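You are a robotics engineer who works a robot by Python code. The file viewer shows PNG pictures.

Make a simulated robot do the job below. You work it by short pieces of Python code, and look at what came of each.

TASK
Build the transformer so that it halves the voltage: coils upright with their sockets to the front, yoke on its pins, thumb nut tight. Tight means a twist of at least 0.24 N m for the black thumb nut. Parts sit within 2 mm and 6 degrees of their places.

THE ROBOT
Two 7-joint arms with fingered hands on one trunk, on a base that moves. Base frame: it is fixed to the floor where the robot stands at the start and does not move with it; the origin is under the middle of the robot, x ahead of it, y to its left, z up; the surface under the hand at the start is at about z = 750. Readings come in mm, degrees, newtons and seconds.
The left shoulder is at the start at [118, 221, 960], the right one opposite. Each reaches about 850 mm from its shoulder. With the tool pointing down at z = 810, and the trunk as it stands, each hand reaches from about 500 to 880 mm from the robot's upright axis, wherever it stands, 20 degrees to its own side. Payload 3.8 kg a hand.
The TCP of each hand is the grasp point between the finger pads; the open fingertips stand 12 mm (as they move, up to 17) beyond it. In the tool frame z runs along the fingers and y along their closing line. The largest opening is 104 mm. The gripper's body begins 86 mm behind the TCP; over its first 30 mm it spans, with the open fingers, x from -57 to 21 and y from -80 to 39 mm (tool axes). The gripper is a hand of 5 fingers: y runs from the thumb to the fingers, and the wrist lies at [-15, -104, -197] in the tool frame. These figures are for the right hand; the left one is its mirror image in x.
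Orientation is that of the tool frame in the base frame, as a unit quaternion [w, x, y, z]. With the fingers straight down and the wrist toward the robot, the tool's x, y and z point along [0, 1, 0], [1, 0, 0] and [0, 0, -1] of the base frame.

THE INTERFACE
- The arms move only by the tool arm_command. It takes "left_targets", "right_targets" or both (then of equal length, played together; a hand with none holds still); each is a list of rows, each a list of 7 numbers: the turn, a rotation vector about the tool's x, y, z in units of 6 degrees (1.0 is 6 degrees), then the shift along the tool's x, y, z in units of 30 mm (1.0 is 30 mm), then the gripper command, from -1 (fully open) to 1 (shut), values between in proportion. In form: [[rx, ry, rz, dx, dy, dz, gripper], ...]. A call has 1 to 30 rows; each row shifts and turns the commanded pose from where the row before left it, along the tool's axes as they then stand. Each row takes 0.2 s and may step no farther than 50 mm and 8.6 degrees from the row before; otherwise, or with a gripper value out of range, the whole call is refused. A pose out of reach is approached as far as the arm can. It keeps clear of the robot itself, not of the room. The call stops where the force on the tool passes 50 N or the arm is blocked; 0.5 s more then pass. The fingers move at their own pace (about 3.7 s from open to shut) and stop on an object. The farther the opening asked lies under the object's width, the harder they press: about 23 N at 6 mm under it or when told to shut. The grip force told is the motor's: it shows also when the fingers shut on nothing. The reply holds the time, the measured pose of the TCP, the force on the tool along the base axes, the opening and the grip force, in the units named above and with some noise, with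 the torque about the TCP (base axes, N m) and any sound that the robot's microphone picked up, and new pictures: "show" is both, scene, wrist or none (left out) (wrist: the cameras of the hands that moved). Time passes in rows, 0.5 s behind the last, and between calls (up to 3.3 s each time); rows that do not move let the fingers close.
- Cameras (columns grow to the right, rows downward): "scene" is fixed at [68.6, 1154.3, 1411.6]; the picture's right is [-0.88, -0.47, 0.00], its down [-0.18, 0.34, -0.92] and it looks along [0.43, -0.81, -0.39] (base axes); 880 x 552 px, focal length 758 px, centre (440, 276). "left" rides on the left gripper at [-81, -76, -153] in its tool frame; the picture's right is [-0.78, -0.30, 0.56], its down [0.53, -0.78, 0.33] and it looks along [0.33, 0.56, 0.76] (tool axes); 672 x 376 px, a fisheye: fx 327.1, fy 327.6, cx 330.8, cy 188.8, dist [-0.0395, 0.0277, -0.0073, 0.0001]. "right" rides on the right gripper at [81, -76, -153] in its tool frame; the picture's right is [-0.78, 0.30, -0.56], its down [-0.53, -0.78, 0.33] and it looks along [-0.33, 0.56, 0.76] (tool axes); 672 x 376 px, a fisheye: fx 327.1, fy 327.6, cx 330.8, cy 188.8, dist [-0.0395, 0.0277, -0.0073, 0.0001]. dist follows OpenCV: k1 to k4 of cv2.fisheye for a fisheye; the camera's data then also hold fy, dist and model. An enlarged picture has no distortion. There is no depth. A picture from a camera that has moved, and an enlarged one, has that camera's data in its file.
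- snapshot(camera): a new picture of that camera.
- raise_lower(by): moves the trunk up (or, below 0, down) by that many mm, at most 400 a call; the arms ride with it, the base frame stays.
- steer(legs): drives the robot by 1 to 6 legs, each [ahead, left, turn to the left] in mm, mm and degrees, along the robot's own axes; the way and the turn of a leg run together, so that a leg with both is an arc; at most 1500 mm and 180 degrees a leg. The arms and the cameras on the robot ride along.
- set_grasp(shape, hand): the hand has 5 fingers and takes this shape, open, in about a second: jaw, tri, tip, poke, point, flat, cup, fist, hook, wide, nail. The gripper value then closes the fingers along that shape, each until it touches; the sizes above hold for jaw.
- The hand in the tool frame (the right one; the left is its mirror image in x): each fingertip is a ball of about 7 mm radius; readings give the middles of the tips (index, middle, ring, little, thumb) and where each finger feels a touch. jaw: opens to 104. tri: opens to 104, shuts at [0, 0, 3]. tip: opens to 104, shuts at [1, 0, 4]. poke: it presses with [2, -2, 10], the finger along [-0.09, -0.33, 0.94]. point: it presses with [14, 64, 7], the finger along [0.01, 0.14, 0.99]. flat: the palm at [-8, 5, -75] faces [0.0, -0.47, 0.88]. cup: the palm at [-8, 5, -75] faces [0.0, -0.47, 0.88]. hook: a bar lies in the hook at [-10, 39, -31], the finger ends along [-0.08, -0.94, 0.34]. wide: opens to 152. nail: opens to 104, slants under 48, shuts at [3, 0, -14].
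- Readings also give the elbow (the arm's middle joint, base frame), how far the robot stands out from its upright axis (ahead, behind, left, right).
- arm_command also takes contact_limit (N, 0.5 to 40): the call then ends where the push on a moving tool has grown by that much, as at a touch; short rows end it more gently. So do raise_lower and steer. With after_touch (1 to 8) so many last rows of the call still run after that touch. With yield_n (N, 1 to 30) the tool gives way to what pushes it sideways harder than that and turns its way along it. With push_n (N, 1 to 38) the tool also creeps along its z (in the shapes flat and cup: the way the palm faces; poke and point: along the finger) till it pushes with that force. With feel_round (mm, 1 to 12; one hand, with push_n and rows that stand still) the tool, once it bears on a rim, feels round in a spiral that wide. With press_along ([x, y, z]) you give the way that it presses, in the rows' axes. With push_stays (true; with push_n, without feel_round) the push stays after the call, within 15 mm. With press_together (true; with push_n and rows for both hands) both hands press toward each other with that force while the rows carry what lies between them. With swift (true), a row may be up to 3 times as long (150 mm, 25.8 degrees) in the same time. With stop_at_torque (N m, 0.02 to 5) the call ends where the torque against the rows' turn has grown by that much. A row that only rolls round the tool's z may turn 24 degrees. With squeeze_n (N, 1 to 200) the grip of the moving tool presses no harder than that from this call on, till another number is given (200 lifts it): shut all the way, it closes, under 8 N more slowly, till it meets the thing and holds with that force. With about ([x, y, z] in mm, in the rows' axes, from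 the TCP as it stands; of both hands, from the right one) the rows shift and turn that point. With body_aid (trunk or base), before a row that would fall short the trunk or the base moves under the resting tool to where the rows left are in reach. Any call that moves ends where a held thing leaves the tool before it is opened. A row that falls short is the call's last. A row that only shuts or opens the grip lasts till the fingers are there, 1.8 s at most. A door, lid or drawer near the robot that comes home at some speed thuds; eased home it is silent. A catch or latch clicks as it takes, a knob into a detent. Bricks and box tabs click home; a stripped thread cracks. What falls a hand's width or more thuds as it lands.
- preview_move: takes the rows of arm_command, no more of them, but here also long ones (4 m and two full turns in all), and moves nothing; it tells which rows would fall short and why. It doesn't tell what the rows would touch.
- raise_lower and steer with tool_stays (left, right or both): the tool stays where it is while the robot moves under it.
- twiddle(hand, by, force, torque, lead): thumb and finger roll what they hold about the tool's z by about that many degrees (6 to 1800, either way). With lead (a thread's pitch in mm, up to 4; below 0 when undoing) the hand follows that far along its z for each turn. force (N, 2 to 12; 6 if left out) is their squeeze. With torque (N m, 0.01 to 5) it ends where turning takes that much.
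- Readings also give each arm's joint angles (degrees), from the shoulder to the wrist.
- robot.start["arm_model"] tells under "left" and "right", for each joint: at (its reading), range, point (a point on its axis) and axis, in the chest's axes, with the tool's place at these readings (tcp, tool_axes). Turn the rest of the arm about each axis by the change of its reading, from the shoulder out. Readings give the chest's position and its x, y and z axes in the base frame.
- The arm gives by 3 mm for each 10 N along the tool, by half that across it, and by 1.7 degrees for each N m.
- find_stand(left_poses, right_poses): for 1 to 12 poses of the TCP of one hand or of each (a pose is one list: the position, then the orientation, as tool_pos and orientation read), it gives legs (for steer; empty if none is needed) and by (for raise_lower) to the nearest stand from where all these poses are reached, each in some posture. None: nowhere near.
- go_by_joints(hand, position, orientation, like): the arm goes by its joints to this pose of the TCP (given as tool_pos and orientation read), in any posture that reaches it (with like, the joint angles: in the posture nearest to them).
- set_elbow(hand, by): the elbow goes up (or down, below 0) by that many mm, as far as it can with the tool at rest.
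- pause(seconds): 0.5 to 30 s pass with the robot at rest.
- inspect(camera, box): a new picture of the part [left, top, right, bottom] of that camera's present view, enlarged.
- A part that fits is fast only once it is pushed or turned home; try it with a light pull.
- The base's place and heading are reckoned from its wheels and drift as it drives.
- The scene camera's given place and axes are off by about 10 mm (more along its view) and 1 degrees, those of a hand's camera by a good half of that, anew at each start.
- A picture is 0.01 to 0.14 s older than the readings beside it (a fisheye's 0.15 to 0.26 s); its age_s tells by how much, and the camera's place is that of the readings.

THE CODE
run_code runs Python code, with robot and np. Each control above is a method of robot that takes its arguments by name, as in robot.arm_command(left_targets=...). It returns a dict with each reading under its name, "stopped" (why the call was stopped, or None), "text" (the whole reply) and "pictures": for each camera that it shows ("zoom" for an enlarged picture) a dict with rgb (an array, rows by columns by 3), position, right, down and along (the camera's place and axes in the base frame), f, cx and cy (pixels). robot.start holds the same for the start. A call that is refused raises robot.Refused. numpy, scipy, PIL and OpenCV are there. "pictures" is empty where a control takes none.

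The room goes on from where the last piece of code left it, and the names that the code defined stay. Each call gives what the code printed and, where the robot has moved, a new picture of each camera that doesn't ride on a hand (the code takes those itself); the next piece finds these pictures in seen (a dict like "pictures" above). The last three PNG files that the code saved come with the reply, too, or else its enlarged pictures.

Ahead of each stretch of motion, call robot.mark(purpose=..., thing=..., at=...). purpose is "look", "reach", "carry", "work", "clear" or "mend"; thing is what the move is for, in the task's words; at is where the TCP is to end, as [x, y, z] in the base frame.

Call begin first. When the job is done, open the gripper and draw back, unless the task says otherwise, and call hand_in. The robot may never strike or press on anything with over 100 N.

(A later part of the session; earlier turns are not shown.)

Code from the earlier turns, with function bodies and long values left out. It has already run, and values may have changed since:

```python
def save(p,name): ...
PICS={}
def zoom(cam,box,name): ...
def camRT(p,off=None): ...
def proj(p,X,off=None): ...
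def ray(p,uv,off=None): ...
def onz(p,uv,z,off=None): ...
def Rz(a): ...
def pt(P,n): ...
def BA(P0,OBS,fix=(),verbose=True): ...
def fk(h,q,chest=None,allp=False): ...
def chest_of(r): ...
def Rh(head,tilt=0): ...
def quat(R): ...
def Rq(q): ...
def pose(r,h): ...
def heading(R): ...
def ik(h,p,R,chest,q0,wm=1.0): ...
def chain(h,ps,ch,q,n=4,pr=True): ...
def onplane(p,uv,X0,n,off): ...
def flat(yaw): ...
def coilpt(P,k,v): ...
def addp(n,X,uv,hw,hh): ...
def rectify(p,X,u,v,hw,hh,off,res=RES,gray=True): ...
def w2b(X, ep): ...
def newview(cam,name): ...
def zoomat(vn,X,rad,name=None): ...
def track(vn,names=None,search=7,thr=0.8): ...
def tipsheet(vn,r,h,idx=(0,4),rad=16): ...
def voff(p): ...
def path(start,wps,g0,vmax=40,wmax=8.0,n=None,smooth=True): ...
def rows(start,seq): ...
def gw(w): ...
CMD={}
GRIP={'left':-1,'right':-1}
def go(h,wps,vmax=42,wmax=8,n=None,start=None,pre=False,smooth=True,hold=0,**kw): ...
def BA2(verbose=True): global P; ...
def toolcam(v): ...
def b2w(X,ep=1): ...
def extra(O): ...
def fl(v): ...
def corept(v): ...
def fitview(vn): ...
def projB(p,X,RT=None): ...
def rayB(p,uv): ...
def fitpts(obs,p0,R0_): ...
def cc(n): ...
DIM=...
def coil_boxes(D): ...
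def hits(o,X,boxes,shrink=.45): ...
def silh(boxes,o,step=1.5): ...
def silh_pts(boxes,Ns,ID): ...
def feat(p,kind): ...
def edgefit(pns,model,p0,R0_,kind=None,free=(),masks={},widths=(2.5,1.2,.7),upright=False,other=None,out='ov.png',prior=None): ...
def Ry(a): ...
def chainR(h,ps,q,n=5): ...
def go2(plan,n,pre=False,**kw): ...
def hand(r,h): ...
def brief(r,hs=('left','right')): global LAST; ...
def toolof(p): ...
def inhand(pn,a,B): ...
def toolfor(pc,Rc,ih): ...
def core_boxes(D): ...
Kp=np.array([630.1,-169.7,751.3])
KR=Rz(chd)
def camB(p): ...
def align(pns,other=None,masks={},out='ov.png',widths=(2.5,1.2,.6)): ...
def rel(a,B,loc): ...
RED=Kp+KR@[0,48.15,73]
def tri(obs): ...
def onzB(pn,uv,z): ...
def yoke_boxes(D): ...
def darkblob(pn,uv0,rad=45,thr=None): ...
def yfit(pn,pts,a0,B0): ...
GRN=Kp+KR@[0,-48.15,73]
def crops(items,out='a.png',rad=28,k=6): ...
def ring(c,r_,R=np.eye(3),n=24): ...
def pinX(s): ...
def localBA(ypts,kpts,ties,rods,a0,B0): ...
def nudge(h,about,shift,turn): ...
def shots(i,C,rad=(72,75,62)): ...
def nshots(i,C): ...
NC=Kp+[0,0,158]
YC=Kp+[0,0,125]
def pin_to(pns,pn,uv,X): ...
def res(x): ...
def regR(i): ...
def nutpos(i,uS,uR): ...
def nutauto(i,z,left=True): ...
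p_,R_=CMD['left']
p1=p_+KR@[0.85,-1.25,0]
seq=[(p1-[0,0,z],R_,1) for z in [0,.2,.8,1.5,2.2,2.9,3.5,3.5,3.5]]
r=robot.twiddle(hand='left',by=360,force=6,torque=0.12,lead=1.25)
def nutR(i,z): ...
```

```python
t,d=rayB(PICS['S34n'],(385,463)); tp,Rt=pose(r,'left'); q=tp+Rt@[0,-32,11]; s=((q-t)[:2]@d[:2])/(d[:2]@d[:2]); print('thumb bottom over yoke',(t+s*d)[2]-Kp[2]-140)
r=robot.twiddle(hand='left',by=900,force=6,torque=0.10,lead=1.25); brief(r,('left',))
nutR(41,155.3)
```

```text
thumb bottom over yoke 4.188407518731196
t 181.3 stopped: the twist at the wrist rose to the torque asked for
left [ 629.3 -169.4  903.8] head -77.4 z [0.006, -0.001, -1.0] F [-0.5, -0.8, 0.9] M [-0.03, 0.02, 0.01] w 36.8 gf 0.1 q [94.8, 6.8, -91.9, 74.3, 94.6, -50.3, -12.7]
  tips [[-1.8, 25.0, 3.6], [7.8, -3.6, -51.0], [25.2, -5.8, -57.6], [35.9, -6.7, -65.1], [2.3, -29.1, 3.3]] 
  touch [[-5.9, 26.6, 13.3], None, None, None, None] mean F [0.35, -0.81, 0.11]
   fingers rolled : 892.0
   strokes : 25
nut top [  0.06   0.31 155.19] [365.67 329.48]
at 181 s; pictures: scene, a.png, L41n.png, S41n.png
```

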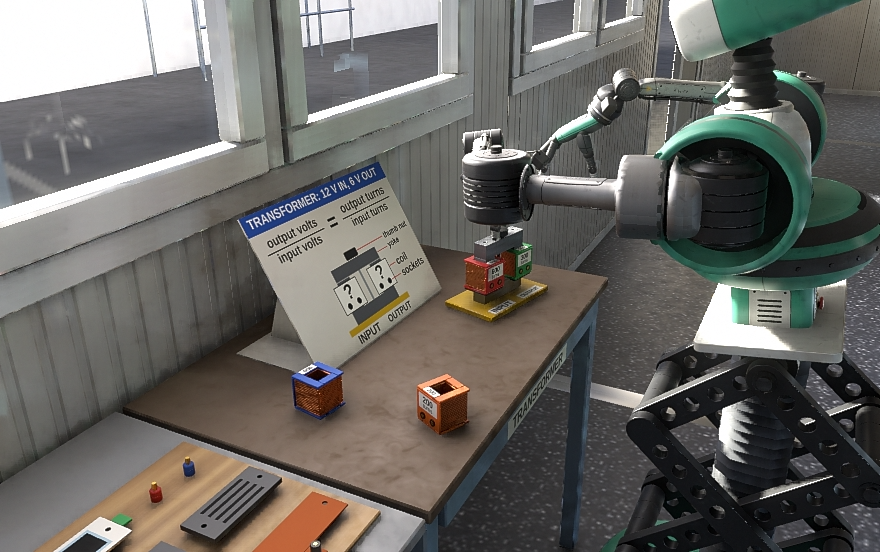

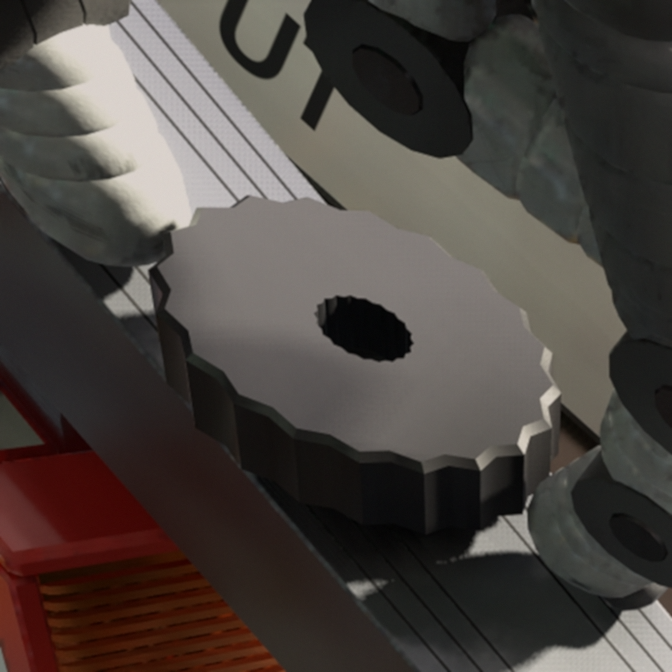

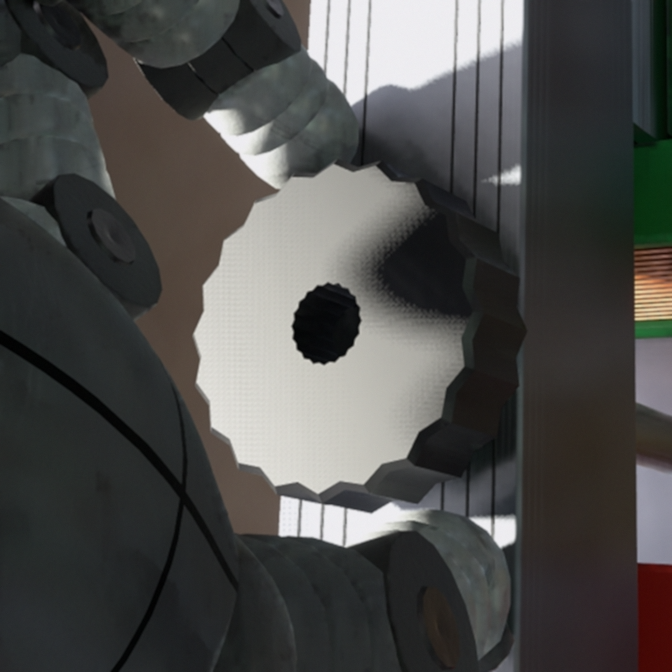

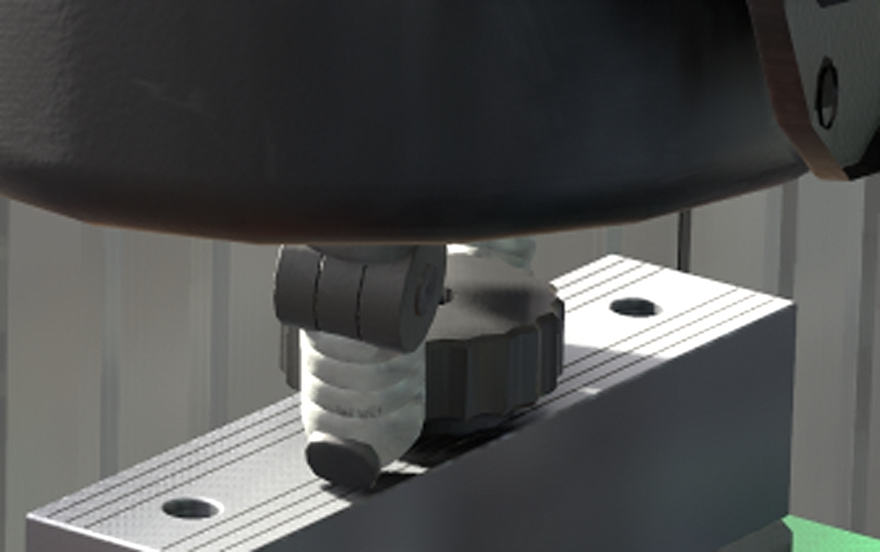

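```python
robot.mark(purpose="work",thing="thumb nut",at=[630,-169.3,905.5])
tp,Rt=pose(r,'left'); v=Rt.T@np.array([.6,0,2.0])/30
r=robot.arm_command(left_targets=[[0,0,0,*[float(x) for x in v],gw(37)]]); brief(r,('left',))
assert not r.get('left_touch') or all(x is None or x[2]<9 for x in r['left_touch'])
r=robot.twiddle(hand='left',by=180,force=12,torque=0.33,lead=1.25); brief(r,('left',)); print(r['text'][-500:])
nutR(42,155)
```

```text
t 181.9 stopped: None
left [ 628.8 -169.   904.9] head -77.4 z [0.006, -0.001, -1.0] F [-0.7, 0.9, 0.4] M [0.02, 0.01, 0.03] w 35.1 gf 0.1 q [94.9, 6.8, -91.8, 74.3, 94.7, -50.5, -12.7]
  tips [[0.5, 25.9, 3.6], [8.6, -4.0, -46.0], [25.6, -7.0, -55.8], [35.9, -7.8, -62.0], [0.2, -27.6, 2.8]] 
  touch None mean F None
   left joints allow a turn about the tool's z of : [50.0, -120.0]
t 224.8 stopped: the twist at the wrist rose to the torque asked for
left [ 630.5 -169.1  908.4] head -57.4 z [0.007, 0.004, -1.0] F [0.6, 0.2, 0.4] M [0.03, 0.02, -0.03] w 51.9 gf 0.1 q [97.8, 7.9, -95.1, 82.3, 76.3, -49.9, 22.4]
  tips [[-0.1, 32.7, 3.7], [7.6, -4.7, -47.5], [25.6, -7.0, -55.8], [35.9, -7.8, -62.0], [0.1, -35.3, 2.8]] 
  touch None mean F None
   fingers rolled : 170.0
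   strokes : 8
.7], [-43.5, 57.1, -18.1], [-0.6, -59.5, 2.6]]
right_joint angles: [98.7, 101.2, -85.8, 123.3, -97.6, 57.8, -163.3]
right_elbow: [147.3, -514.2, 1141.0]
trunk travel left (down, up): [-220.0, 237.0]
robot x, y, heading: [122.8, -0.4, 0.1]
stands out: [571.0, 348.0, 295.0, 576.0]
chest position: [135.8, 0.4, 1146.8]
chest axes: [[0.9891, 0.0017, -0.1471], [-0.0017, 1.0, 0.0002], [0.1471, 0.0001, 0.9891]]
fingers rolled: 170.0
strokes: 8
stopped: the twist at the wrist rose to the torque asked for
nut top [  0.2    0.23 155.39] [366.32 334.46]
at 225 s; pictures: scene, a.png, L42n.png, S42n.png
```

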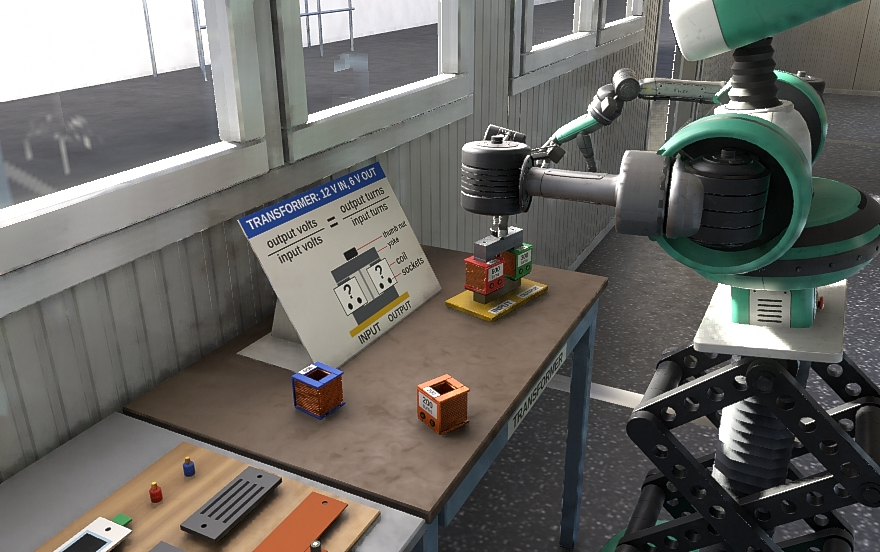

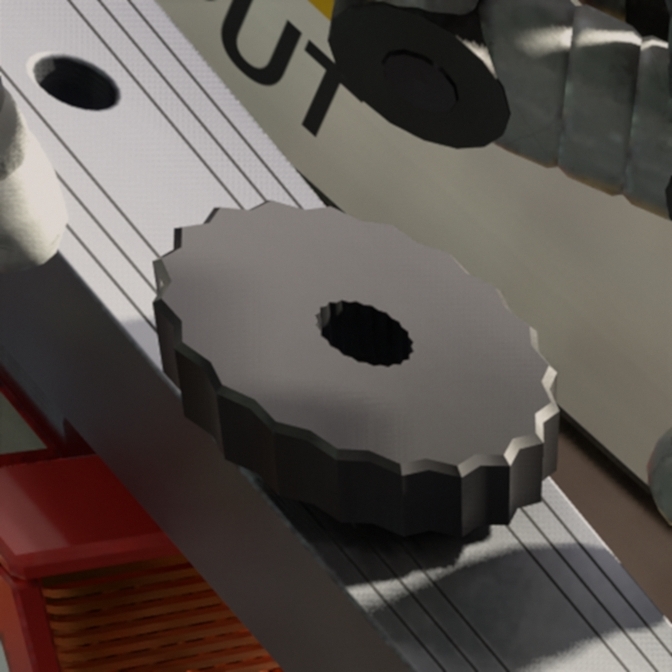

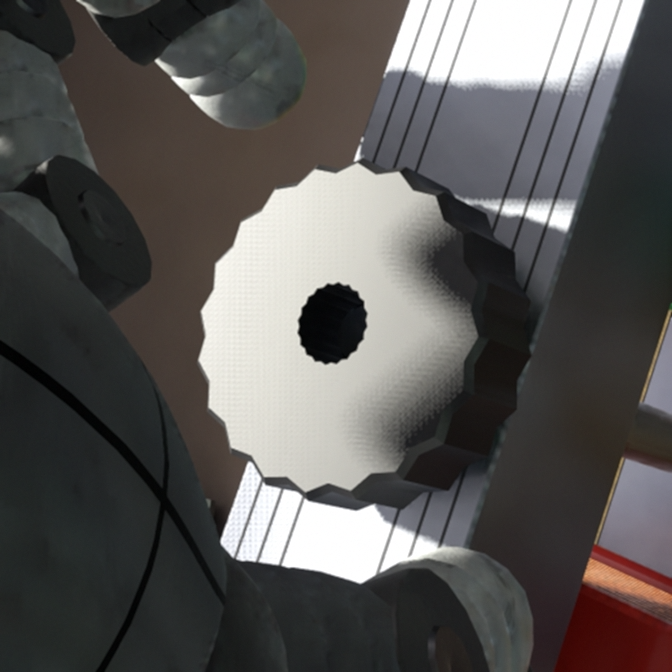

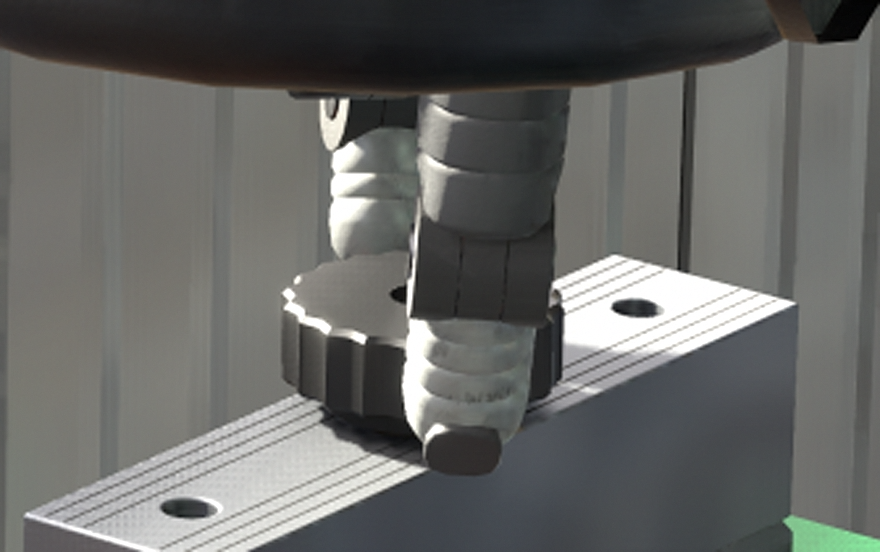

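```python
def nut_in_tool(pn,uv,ztool):
    p=PICS[pn]; t,d=rayB(p,uv); tp,Rt=toolof(p); t=Rt.T@(t-tp); d=Rt.T@d; return t+d*(ztool-t[2])/d[2]
held=nut_in_tool('L39n',(314.5,328),-1.0); now=nut_in_tool('L42n',(333,323),2.5); print(held,now)
dv=np.r_[np.clip((now-held)[:2],-1.5,1.5)*.7,2.6]/30
robot.mark(purpose="work",thing="thumb nut",at=[630.3,-169.2,905.7])
r=robot.arm_command(left_targets=[[0,0,0,*[float(x) for x in dv],gw(46)],[0,0,0,0,0,0,1],[0,0,0,0,0,0,1]],squeeze_n=16); brief(r,('left',))
tc=r['left_touch']; assert tc[0] and tc[4] and tc[0][2]<8 and tc[4][2]<8
newview('right','R43'); zoomat('R43',NC-[0,0,6],24,'R43n')
r=robot.arm_command(left_targets=[[0,0,2.5/6,0,0,0,1]]*18,stop_at_torque=0.33,about=[0,-1,0]); brief(r,('left',))
ms=[r['left_moment'][2]]
r=robot.pause(seconds=0.5); brief(r,('left',)); ms.append(r['left_moment'][2]); print(ms)
newview('right','R44'); zoomat('R44',NC-[0,0,6],24,'R44n');
```

```text
[ 1.25  1.11 -1.  ] [ 0.19 -0.18  2.5 ]
t 226.6 stopped: None
left [ 629.1 -168.7  905.7] head -57.5 z [0.008, 0.007, -1.0] F [0.1, -1.1, 0.8] M [-0.03, 0.0, -0.06] w 29.6 gf 16.3 q [97.6, 8.0, -95.2, 82.4, 76.0, -49.7, 22.4]
  tips [[-0.4, 21.7, 4.2], [7.8, -3.6, -54.8], [24.5, -7.2, -62.0], [36.0, -6.8, -68.2], [1.3, -23.0, 3.7]] 
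  touch [[1.1, 17.5, 3.8], None, None, None, [-0.4, -17.2, 2.8]] mean F [-0.27, -1.21, -0.31]
   left joints allow a turn about the tool's z of : [70.0, -100.0]
t 230.3 stopped: stopped in row 11 (left hand): the torque grew by the amount asked; the commanded pose is now the measured one
left [ 628.5 -169.2  904.6] head -80.2 z [0.008, -0.003, -1.0] F [-0.3, -0.2, 0.8] M [0.0, 0.02, 0.33] w 29.2 gf 15.5 q [92.4, 6.5, -88.6, 73.2, 93.9, -52.9, -17.2]
  tips [[0.5, 20.0, 4.3], [7.3, -3.1, -59.3], [25.2, -4.0, -66.7], [36.7, -5.3, -70.9], [-3.6, -22.1, 1.7]] 
  touch [[-0.5, 17.3, 3.6], None, None, None, [-1.9, -18.2, 3.5]] mean F None
   left joints allow a turn about the tool's z of : [50.0, -120.0]
   stopped in row 11 (left hand) : the torque grew by the amount asked; the commanded pose is now the measured one
t 230.8 stopped: None
left [ 628.5 -169.1  904.6] head -80.0 z [0.006, -0.001, -1.0] F [-1.6, 0.5, 0.6] M [0.01, -0.01, 0.36] w 29.4 gf 16.5 q [92.4, 6.6, -88.7, 73.3, 93.9, -52.8, -17.1]
  tips [[0.0, 21.3, 4.6], [7.3, -3.1, -59.3], [25.2, -4.0, -66.7], [36.7, -5.3, -70.9], [-2.1, -23.2, 1.5]] 
  touch [[-0.2, 16.5, 3.7], None, None, None, [-0.4, -17.9, 2.6]] mean F [-1.31, -0.14, 0.95]
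[0.33, 0.36]
at 231 s; pictures: scene, R43n.png, R44n.png
```

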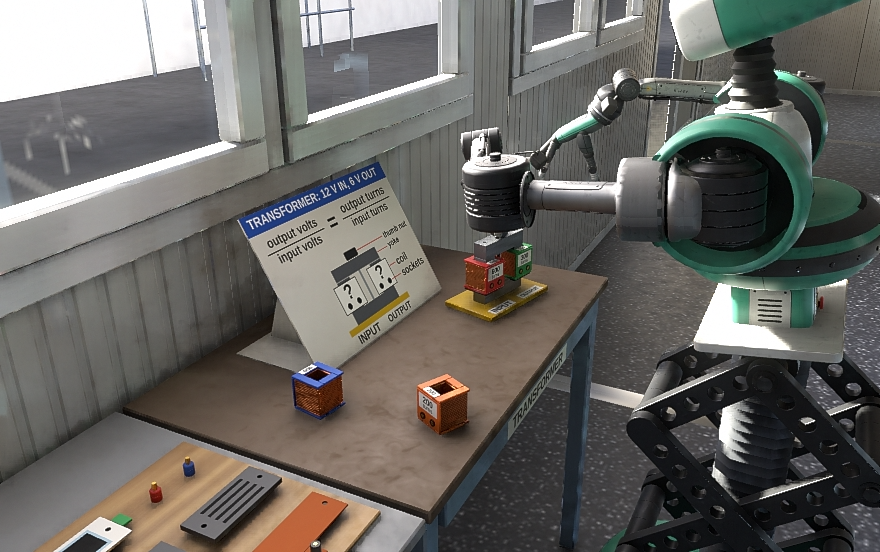

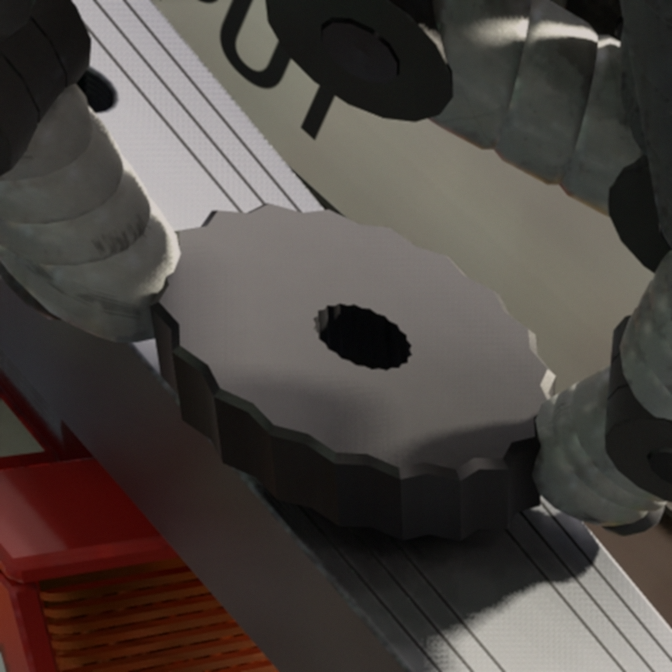

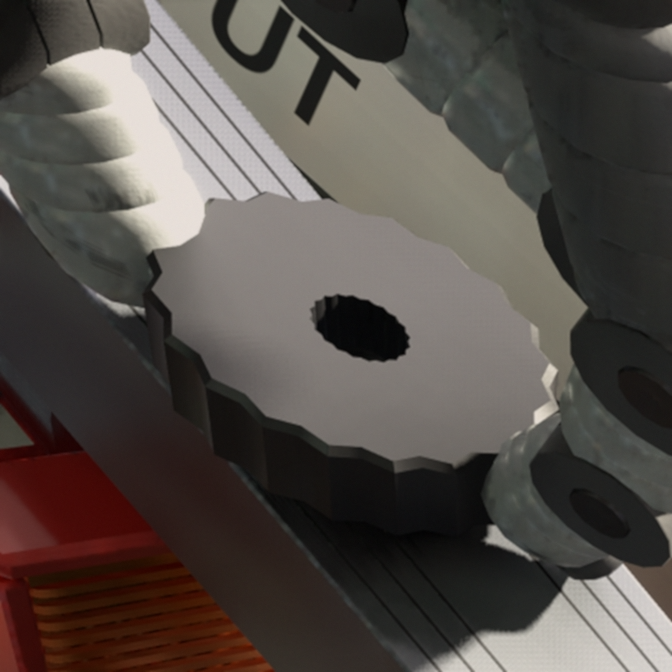

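```python
robot.mark(purpose="clear",thing="thumb nut",at=[610,70,1040])
r=robot.arm_command(left_targets=[[0,0,0,0,0,0,gw(52)]]); brief(r,('left',)); GRIP['left']=gw(52)
assert r['left_gripper_width']>42
CMD['left']=pose(r,'left'); p_,R_=CMD['left']
wp=[(p_+[0,3,45],R_,gw(70)),((610,70,1040),Rh(-30),-1)]
r=go('left',wp,vmax=36,hold=1)
zoomat('S0',Kp+[0,0,75],100,'F1'); newview('right','R45'); zoomat('R45',Kp+[0,-10,85],85,'F2'); zoomat('S0',Kp+[0,0,130],45,'F3')
```

```text
t 232.5 stopped: None
left [ 628.8 -169.1  904.3] head -80.7 z [0.008, -0.001, -1.0] F [-0.1, 0.1, -0.2] M [-0.02, -0.01, -0.02] w 52.0 gf 0.1 q [92.2, 6.4, -88.5, 72.9, 94.3, -53.1, -18.1]
  tips [[-0.2, 32.7, 3.9], [8.4, -4.0, -48.1], [25.8, -6.3, -55.2], [37.2, -8.4, -61.9], [0.9, -34.3, 2.8]] 
  touch None mean F [-0.59, 0.0, 0.15]
   left joints allow a turn about the tool's z of : [50.0, -120.0]
t 235.4 stopped: None
left [ 608.6   70.1 1039.6] head -29.7 z [0.0, -0.004, -1.0] F [-0.4, -0.2, -0.3] M [0.0, 0.02, -0.01] w 98.6 gf 0.0 q [113.6, 50.1, -89.8, 117.4, 80.2, -67.1, 42.0]
  tips [[-0.3, 58.6, 2.4], [7.7, -3.9, -46.8], [24.7, -7.0, -54.2], [37.2, -8.4, -61.9], [-0.1, -59.3, 2.0]] 
  touch None mean F None
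   left joints allow a turn about the tool's z of : [180.0, -160.0]
at 235 s; pictures: scene, F1.png, F2.png, F3.png
```

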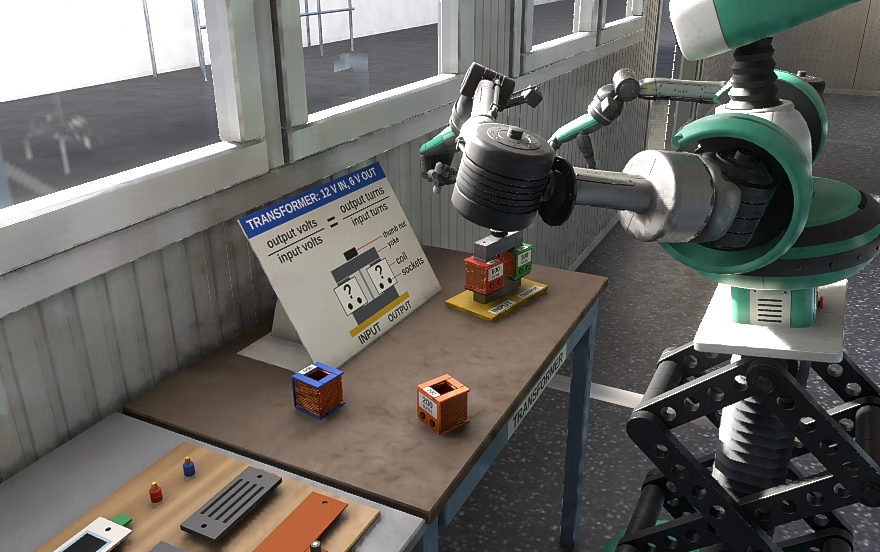

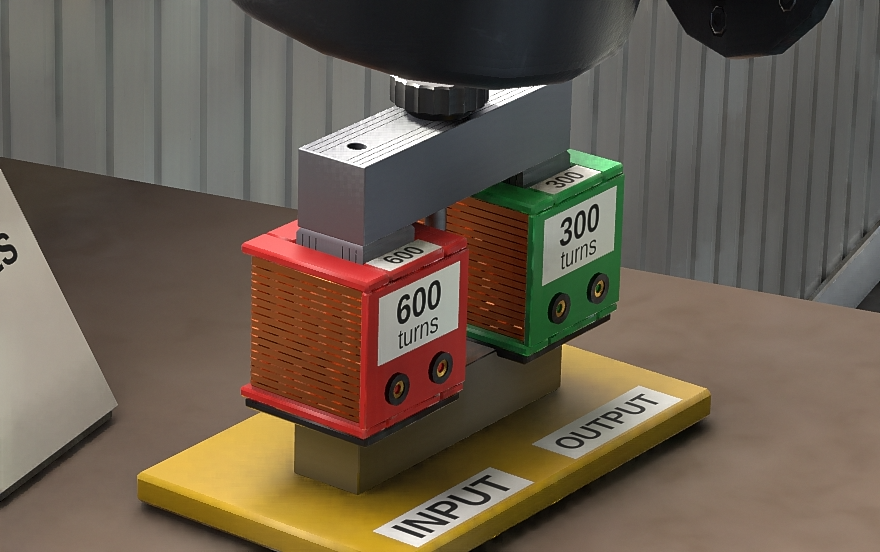

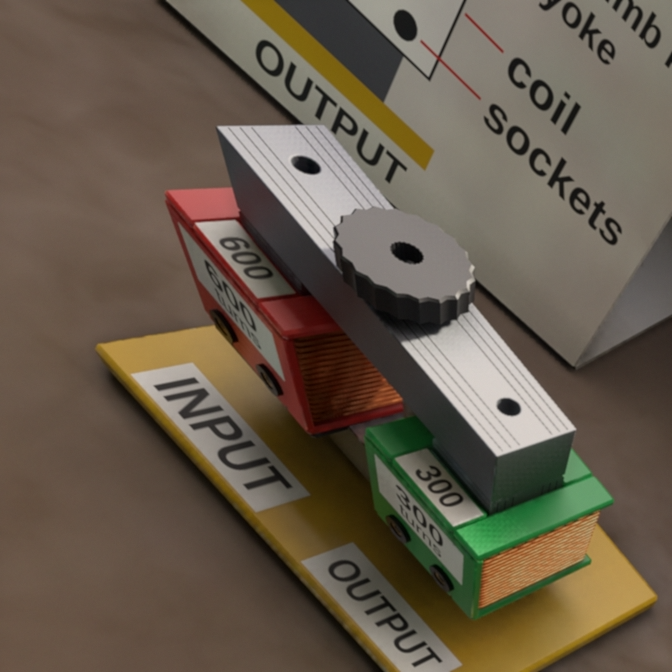

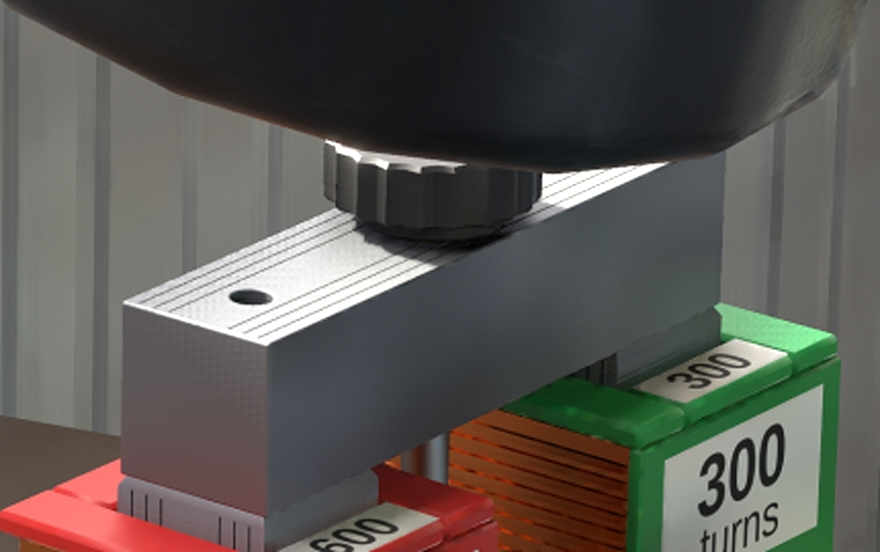

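```python
newview('left','L45'); zoomat('L45',Kp+[0,0,80],85,'F4')
oth=[(yoke_boxes(DIM),YC,KR),(coil_boxes(DIM)[:12],RED,KR),(coil_boxes(DIM)[:12],GRN,KR)]
for pn in('F2','F4'): align([pn],oth,{},None)
PICS['F1']['RT']=PICS['S34n']['RT']
for X0,k,o in((RED,'r',[oth[0],oth[2]]),(GRN,'g',oth[:2])):
    a,B,_=edgefit(['F1','F2','F4'],coil_boxes,X0,KR,k,other=o,out=None); rel(a,B,[0,0,-30])
a,B,_=edgefit(['F1','F2','F4'],yoke_boxes,YC,KR,None,widths=(1.5,.8),out=None); rel(a,B,[0,0,-15])
track('S0',['labbu','sIN','in']); save(PICS['F4'],'a.png')
```

```text
286 pts, median err 0.08; 
pos [ 630.17 -168.01  751.32] yaw -13.42 up [-0.002, -0.001, 1.0] {}
197 pts, median err 0.15; 
pos [ 629.85 -167.69  755.74] yaw -13.59 up [-0.003, 0.002, 1.0] {}
182 pts, median err 0.23; 116 pts, median err 0.27; 176 pts, median err 0.15; 
pos [ 641.71 -122.73  825.11] yaw -13.93 up [-0.022, 0.007, 1.0] {}
in core frame: point [ 1.06 48.34 43.82] turn [-0.07 -1.29 -0.51]
138 pts, median err 0.24; 193 pts, median err 0.19; 52 pts, median err 0.14; 
pos [ 618.43 -217.2   824.65] yaw -12.91 up [0.015, 0.002, 1.0] {}
in core frame: point [ -0.74 -49.07  43.35] turn [-0.29  0.8   0.51]
189 pts, median err 0.13; 184 pts, median err 0.14; 97 pts, median err 0.44; 
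pos [ 630.48 -170.09  876.04] yaw -13.20 up [0.002, -0.002, 1.0] {}
in core frame: point [  0.43  -0.27 109.74] turn [0.09 0.12 0.22]
S0 {'in': '-0.1,0.1(0.96)', 'labbu': '-0.0,-0.0(0.97)', 'sIN': '0.1,-0.1(0.97)'}
at 235 s; pictures: F4.png, a.png
```

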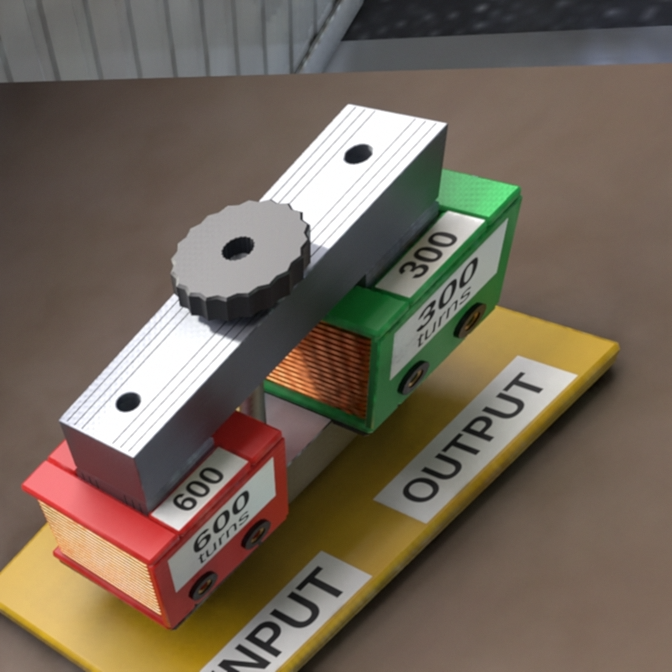

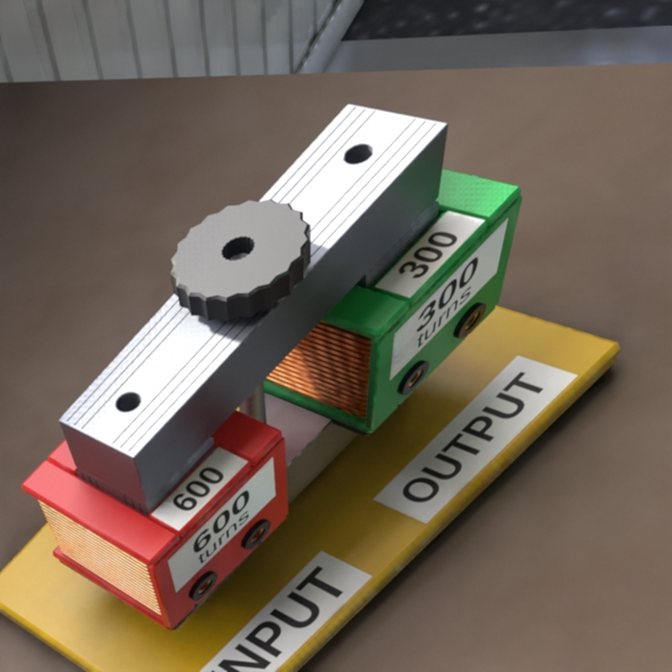

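Request:
hand_in()

```text
Handed in.
```

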